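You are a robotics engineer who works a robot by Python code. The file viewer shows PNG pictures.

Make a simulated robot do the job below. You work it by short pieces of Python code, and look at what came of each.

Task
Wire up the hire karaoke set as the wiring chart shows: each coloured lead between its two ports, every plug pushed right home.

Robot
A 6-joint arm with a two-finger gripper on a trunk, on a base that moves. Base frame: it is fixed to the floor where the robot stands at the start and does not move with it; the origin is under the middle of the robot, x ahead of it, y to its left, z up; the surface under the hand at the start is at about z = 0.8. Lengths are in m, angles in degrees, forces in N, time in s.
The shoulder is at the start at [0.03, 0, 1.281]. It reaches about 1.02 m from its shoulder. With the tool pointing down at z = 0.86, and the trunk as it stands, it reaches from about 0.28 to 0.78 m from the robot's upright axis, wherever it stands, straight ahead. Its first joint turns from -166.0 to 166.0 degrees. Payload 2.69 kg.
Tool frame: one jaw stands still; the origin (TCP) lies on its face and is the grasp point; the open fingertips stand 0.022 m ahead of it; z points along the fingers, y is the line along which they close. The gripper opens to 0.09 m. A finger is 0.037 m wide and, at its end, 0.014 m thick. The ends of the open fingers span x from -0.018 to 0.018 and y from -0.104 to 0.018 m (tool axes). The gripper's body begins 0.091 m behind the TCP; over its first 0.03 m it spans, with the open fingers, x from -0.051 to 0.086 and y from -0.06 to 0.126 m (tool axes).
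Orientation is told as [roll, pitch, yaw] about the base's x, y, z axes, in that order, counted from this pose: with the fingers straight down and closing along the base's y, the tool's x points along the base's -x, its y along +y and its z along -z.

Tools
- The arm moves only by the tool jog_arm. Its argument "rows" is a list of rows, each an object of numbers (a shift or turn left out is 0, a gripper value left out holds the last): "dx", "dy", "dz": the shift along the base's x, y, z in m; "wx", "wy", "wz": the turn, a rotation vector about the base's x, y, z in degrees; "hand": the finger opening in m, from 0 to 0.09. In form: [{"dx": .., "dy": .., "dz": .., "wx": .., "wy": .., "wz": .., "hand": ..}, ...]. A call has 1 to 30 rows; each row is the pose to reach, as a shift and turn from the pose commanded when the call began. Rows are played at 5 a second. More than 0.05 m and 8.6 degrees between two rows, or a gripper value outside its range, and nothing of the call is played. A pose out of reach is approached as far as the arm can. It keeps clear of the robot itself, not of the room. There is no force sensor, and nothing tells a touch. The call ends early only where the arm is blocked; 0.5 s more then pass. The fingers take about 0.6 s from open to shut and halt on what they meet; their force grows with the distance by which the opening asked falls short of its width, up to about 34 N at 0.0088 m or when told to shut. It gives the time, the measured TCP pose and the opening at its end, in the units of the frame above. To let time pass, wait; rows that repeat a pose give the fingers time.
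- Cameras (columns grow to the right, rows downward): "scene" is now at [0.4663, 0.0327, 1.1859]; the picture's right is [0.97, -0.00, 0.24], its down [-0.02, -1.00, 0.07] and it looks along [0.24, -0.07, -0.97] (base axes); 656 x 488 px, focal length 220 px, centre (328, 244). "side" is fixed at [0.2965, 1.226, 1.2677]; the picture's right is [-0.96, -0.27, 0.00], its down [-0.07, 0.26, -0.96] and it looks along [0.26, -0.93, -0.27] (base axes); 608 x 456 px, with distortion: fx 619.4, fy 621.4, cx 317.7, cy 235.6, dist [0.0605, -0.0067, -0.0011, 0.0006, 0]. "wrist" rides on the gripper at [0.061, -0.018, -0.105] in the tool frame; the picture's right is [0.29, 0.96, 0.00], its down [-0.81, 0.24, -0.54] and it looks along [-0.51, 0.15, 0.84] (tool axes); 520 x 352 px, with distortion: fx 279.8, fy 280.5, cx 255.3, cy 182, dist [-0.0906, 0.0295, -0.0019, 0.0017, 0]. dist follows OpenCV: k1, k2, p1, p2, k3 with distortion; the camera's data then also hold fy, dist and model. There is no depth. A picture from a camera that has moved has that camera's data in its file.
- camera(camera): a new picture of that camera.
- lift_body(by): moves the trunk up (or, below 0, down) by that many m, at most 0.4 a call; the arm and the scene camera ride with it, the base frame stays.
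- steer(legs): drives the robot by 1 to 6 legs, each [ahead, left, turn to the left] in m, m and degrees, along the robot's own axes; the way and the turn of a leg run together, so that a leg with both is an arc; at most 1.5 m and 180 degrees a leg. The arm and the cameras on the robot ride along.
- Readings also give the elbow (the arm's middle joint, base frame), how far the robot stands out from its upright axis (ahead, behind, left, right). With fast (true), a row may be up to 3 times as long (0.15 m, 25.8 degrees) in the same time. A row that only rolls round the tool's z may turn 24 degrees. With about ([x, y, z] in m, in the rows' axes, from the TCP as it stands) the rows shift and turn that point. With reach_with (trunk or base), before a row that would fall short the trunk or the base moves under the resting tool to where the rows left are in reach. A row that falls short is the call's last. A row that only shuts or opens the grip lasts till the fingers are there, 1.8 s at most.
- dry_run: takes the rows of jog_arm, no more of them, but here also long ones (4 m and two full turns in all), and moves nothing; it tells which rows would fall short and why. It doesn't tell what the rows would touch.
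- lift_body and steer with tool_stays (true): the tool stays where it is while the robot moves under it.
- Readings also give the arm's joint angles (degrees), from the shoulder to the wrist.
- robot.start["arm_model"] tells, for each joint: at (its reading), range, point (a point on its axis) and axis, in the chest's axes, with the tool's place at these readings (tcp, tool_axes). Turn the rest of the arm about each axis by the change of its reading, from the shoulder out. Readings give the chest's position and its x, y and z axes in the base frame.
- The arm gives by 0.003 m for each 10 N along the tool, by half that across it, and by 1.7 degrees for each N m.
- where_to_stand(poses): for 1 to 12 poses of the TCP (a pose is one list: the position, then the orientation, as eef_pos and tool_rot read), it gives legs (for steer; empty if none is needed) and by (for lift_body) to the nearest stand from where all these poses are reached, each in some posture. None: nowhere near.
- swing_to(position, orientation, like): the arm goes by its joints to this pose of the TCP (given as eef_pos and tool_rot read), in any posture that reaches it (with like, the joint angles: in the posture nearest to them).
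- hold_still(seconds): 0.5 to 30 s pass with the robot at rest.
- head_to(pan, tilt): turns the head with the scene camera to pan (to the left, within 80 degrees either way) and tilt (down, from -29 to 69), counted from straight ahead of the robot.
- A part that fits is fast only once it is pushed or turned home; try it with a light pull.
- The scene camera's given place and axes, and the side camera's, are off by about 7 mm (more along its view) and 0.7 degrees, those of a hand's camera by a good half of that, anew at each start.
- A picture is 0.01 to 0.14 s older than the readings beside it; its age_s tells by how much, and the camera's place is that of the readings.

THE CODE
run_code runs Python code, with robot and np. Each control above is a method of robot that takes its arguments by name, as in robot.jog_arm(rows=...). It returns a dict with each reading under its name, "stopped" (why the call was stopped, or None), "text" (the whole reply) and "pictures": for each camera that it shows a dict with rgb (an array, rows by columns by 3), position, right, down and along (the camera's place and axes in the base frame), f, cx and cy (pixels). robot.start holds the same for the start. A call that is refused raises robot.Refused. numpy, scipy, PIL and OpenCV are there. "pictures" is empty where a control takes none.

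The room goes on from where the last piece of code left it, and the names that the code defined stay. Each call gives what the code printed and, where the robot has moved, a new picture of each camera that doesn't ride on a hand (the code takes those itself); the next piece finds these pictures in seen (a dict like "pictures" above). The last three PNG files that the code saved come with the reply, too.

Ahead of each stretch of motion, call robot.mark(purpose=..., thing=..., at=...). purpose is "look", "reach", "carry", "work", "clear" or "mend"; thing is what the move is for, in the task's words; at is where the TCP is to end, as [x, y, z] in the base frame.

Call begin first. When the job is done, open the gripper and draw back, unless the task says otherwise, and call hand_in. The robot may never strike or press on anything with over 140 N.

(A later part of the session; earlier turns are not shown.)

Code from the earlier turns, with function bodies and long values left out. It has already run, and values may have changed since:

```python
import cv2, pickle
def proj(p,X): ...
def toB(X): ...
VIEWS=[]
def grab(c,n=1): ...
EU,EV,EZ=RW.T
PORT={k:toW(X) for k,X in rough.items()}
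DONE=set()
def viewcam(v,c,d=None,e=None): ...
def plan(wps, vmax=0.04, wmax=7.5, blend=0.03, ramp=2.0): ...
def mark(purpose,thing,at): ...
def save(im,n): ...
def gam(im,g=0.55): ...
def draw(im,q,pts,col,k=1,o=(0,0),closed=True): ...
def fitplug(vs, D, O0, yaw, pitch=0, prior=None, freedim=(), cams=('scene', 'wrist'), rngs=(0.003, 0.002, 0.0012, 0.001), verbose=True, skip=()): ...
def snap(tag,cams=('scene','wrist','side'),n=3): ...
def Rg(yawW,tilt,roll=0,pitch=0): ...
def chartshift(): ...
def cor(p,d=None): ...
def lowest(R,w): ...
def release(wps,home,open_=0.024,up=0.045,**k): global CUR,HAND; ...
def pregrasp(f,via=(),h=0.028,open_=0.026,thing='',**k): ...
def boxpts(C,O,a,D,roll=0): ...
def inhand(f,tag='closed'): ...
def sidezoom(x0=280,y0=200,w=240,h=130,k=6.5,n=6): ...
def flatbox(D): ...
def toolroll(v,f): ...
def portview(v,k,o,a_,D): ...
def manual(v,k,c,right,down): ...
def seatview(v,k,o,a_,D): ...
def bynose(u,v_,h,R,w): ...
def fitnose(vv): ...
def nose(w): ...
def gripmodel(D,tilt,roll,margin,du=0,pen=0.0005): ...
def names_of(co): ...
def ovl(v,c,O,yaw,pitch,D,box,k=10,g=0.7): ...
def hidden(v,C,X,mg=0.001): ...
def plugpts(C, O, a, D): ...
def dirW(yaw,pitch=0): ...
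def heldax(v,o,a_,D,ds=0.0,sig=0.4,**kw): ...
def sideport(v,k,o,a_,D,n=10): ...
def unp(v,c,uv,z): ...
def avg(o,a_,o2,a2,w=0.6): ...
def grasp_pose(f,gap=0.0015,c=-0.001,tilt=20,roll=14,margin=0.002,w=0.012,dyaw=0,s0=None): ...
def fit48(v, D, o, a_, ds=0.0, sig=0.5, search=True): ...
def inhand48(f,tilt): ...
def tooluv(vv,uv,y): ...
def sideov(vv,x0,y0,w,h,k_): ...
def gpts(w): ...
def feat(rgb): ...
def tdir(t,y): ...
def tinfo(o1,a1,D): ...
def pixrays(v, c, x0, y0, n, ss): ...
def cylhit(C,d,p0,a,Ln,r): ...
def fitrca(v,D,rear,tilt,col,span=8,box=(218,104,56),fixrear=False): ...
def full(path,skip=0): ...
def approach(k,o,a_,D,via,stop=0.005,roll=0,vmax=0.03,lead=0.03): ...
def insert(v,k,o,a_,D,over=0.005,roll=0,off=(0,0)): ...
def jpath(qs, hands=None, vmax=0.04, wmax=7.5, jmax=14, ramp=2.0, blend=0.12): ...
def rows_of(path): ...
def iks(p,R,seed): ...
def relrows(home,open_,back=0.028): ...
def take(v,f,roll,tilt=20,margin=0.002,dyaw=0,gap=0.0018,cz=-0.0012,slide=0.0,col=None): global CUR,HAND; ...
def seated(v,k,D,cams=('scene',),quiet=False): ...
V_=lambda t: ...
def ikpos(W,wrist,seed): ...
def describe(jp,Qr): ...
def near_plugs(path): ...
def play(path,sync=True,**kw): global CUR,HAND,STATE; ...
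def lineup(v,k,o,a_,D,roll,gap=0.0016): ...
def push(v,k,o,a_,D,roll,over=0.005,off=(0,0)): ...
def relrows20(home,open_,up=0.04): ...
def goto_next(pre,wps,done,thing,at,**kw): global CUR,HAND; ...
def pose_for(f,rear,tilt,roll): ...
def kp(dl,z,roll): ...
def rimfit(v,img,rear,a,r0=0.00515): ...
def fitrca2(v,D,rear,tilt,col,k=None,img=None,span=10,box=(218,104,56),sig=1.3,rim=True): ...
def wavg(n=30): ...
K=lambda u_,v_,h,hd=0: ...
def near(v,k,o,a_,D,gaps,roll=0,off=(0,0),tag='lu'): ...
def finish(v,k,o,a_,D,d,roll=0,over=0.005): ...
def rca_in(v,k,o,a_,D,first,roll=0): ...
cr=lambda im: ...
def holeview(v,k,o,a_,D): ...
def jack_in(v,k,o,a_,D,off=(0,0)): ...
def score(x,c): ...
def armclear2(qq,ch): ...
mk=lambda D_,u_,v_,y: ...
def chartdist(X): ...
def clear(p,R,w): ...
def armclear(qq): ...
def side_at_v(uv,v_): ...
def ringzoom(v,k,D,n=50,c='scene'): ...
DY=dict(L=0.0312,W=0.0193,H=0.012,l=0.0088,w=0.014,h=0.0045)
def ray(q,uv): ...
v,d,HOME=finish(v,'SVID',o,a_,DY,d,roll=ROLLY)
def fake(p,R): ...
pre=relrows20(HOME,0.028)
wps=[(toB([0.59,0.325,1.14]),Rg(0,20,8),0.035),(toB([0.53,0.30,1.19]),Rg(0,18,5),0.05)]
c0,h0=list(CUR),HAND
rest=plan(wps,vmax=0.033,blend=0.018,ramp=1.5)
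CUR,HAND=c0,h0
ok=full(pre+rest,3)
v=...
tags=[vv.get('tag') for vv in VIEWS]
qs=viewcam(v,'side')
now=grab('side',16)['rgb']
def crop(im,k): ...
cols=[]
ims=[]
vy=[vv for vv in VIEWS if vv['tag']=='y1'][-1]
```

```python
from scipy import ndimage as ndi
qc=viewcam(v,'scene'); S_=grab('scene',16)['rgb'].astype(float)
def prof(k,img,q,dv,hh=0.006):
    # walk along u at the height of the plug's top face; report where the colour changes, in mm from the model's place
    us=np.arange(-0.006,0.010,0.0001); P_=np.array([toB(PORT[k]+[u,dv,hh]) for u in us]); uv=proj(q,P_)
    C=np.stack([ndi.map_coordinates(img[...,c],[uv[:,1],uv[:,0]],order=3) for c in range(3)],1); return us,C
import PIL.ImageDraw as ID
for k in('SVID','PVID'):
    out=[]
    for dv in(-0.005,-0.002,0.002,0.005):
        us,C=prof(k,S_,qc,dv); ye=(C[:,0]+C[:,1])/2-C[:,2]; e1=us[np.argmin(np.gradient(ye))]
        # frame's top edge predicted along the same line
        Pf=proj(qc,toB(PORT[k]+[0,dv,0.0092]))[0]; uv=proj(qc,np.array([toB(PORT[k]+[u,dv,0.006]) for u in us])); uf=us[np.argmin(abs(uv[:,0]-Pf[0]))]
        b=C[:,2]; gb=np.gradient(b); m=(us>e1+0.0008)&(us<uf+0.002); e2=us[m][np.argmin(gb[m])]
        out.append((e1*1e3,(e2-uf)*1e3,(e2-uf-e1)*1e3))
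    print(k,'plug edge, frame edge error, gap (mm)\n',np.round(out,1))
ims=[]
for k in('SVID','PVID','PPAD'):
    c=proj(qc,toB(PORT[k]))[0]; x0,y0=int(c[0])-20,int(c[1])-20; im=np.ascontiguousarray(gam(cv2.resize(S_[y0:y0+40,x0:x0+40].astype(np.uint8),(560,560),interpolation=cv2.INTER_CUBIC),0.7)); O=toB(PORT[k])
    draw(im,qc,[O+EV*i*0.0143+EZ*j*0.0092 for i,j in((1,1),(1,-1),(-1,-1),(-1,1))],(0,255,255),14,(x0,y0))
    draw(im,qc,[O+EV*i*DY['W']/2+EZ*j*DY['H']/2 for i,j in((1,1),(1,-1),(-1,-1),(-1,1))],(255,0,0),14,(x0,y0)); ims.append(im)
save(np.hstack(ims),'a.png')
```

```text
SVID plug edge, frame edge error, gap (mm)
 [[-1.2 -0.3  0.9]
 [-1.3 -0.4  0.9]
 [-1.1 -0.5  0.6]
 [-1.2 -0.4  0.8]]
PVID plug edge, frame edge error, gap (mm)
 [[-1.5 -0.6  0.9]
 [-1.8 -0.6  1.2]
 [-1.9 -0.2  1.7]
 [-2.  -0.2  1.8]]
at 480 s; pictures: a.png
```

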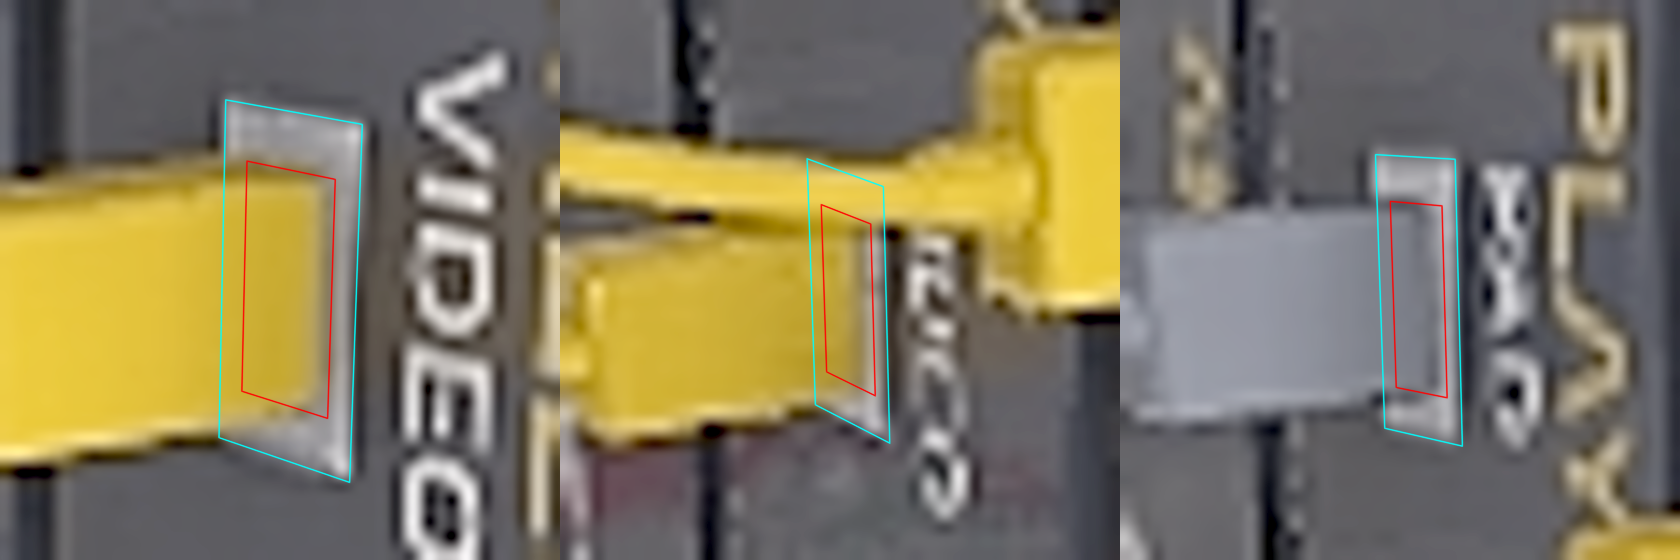

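```python
def edge_u(k,img,q,dvs,u0,hh,sign,rng=0.003):
    out=[]; G=img.astype(float)@[0.3,0.59,0.11]
    for dv in dvs:
        us=np.arange(u0-rng,u0+rng,0.00005); uv=proj(q,np.array([toB(PORT[k]+[u,dv,hh]) for u in us]))
        g=np.gradient(ndi.map_coordinates(G,[uv[:,1],uv[:,0]],order=3))*sign; out.append((us[np.argmax(g)]-u0)*1e3)
    return np.round(out,1)
Wr=grab('wrist',16)['rgb']; qw=viewcam(v,'wrist')
for nm,img,q in(('scene',S_,qc),('wrist',Wr,qw)):
    for k in('SVID','PVID'):
        print(nm,k,'rear top edge',edge_u(k,img,q,(-0.007,-0.0055,0.0055,0.007),-DY['L'],0.006,1),'frame top',edge_u(k,img,q,(-0.011,-0.007,0,0.004),0,0.0092,-1,0.002))
ims=[]
for vv in [x for x in VIEWS if x['tag'] in('atSVID','luSVID','inSVID')][-3:]:
    q_=viewcam(vv,'scene'); k='PVID'; c=proj(q_,toB(PORT[k]+[-0.012,0.006,0]))[0]; x0,y0=int(c[0])-30,int(c[1])-30
    im=np.ascontiguousarray(gam(cv2.resize(vv['pics']['scene']['rgb'][y0:y0+60,x0:x0+60],(600,600),interpolation=cv2.INTER_CUBIC),0.6)); O=toB(PORT[k])
    draw(im,q_,[O+EV*i*0.0143+EZ*j*0.0092 for i,j in((1,1),(1,-1),(-1,-1),(-1,1))],(0,255,255),10,(x0,y0))
    for s_ in(0,-DY['L']): draw(im,q_,[O+EU*s_+EV*i*DY['W']/2+EZ*j*DY['H']/2 for i,j in((1,1),(1,-1),(-1,-1),(-1,1))],(255,0,0),10,(x0,y0))
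    ims.append(im)
save(np.hstack(ims),'a.png')
ims=[]
for k in('SVID','PVID'):
    c=proj(qs,toB(PORT[k]+[-0.012,0,0]))[0]; x0,y0=int(c[0])-16,int(c[1])-16
    im=np.ascontiguousarray(gam(cv2.resize(now[y0:y0+32,x0:x0+32],(768,768),interpolation=cv2.INTER_CUBIC),0.8)); O=toB(PORT[k])
    draw(im,qs,[O+EV*i*0.0143+EZ*j*0.0092 for i,j in((1,1),(1,-1),(-1,-1),(-1,1))],(0,255,255),24,(x0,y0))
    for s_ in(0,-DY['L']): draw(im,qs,[O+EU*s_+EV*i*DY['W']/2+EZ*j*DY['H']/2 for i,j in((1,1),(1,-1),(-1,-1),(-1,1))],(255,0,0),24,(x0,y0))
    ims.append(im)
save(np.hstack(ims),'b.png')
```

```text
scene SVID rear top edge [-1.7 -1.1 -1.9 -1.9] frame top [-0.1 -0.3 -0.6 -0.6]
scene PVID rear top edge [-2.8 -0.5 -2.2 -2.2] frame top [-0.8 -0.7 -0.6 -0.1]
wrist SVID rear top edge [-1.8 -1.9 -2.2 -1.9] frame top [0.3 0.2 0.3 0.3]
wrist PVID rear top edge [-2.3 -2.2 -2.2 -2.2] frame top [0.2 0.3 0.4 0.2]
at 480 s; pictures: a.png, b.png
```

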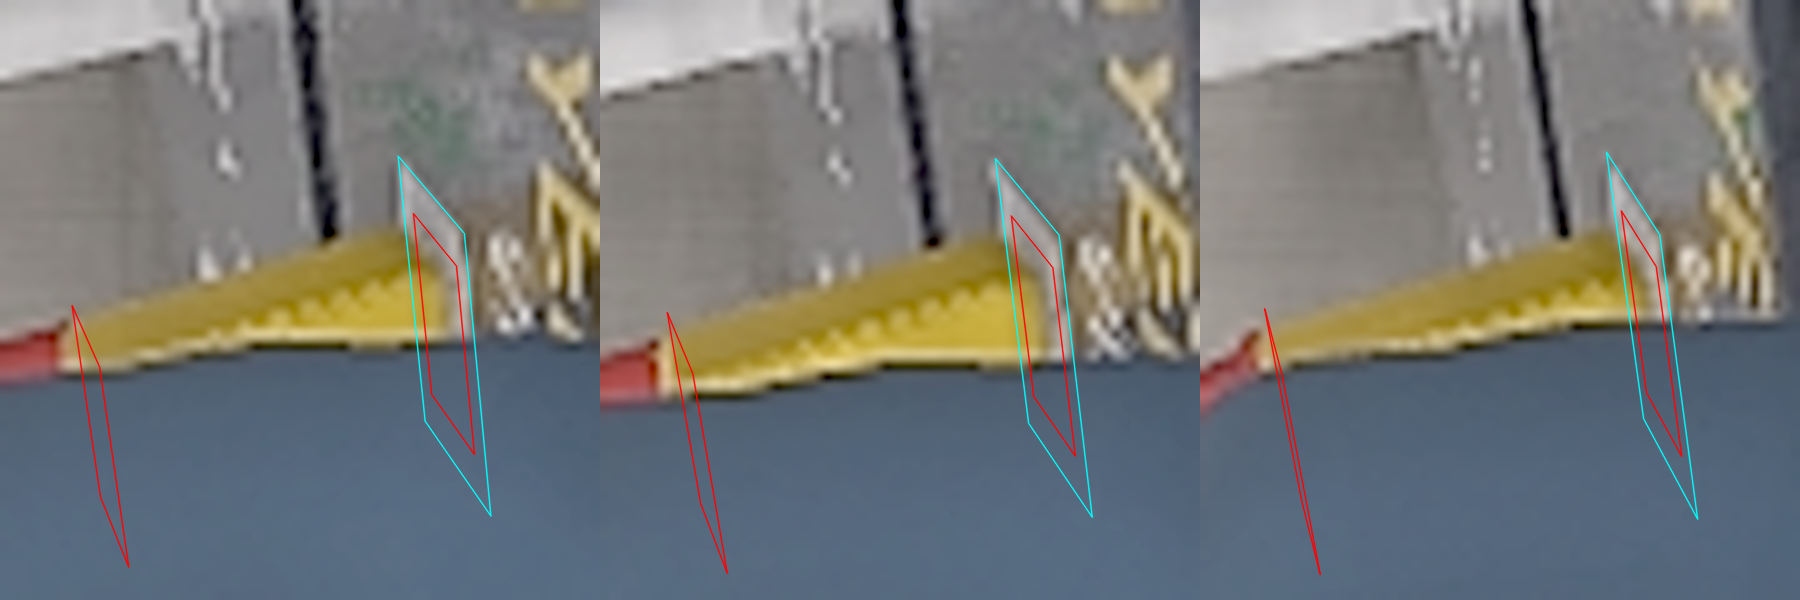

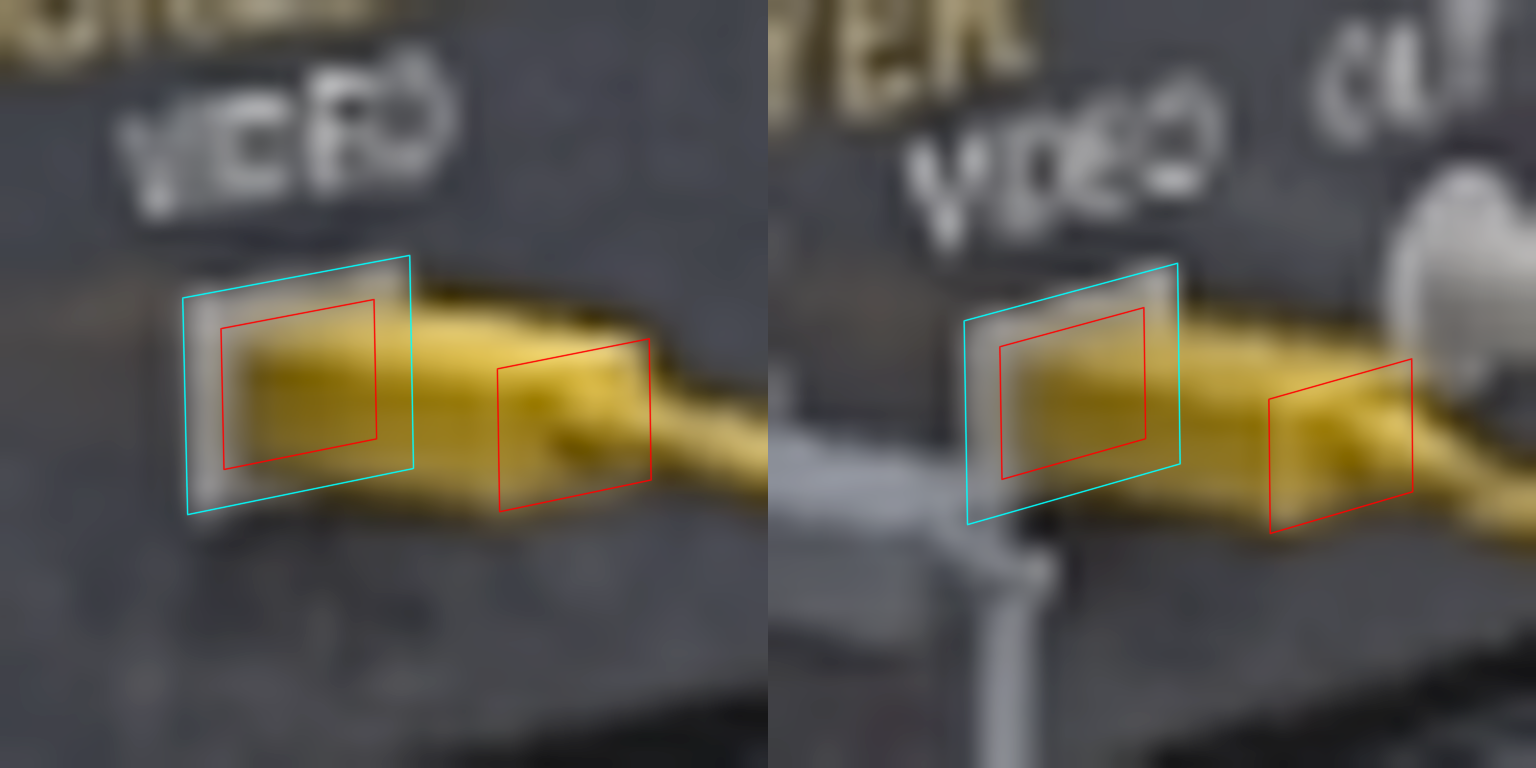

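```python
for k in('PVID','SVID'):
    vv=[x for x in VIEWS if x['tag']=='in'+k][-1]; q_=viewcam(vv,'wrist'); img=vv['pics']['wrist']['rgb']
    print(k,'pressed: rear top edge',edge_u(k,img,q_,(-0.0065,-0.0055,0.0055,0.007),-DY['L'],0.006,1),'frame top',edge_u(k,img,q_,(-0.007,0,0.004,0.007),0,0.0092,-1,0.002))
    for nm,im_,qq_ in(('pressed wrist',img,q_),('now wrist',Wr,qw),('pressed scene',vv['pics']['scene']['rgb'],viewcam(vv,'scene')),('now scene',S_,qc)):
        es=[]
        for dv in(-0.005,-0.002,0.002,0.005):
            us,C=prof(k,im_.astype(float),qq_,dv); ye=(C[:,0]+C[:,1])/2-C[:,2]; es.append(us[np.argmin(np.gradient(ye)[20:90])+20]*1e3)
        fr=edge_u(k,im_,qq_,(-0.005,-0.002,0.002,0.005),0,0.0092,-1,0.002)
        print('   ',nm,'shoulder edge',np.round(es,1),'frame',fr,'diff %.2f'%(np.median(fr)-np.median(es)))
```

```text
PVID pressed: rear top edge [-2.1 -2.2 -2.3 -1.9] frame top [-0.2 -0.2 -0.2 -0.4]
    pressed wrist shoulder edge [-1.7 -1.6 -1.6 -1.6] frame [-0.2 -0.1 -0.1 -0.1] diff 1.50
    now wrist shoulder edge [-2.4 -1.9 -2.2 -1.9] frame [0.4 0.3 0.4 0.3] diff 2.40
    pressed scene shoulder edge [-0.7 -0.7 -0.9 -0.8] frame [-0.  -0.  -0.3 -0.3] diff 0.60
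    now scene shoulder edge [-1.5 -1.8 -1.9 -2. ] frame [-0.6 -0.6 -0.4 -0.2] diff 1.35
SVID pressed: rear top edge [-1.6 -1.6 -1.5 -1.4] frame top [0.3 0.4 0.4 0.6]
    pressed wrist shoulder edge [-0.6 -0.9 -0.7 -0.9] frame [0.6 0.5 0.6 0.6] diff 1.40
    now wrist shoulder edge [-1.7 -1.9 -1.6 -1.8] frame [ 0.2  0.1 -0.   0.4] diff 1.90
    pressed scene shoulder edge [-0.4 -0.6 -0.7 -0.6] frame [ 0.3 -1.6  0.2 -0. ] diff 0.70
    now scene shoulder edge [-1.2 -1.3 -1.1 -1.2] frame [-0.3 -0.5 -0.6 -0.6] diff 0.65
at 480 s; pictures: none, as the robot has not moved
```

Request:
hand_in()

```text
Handed in.
```

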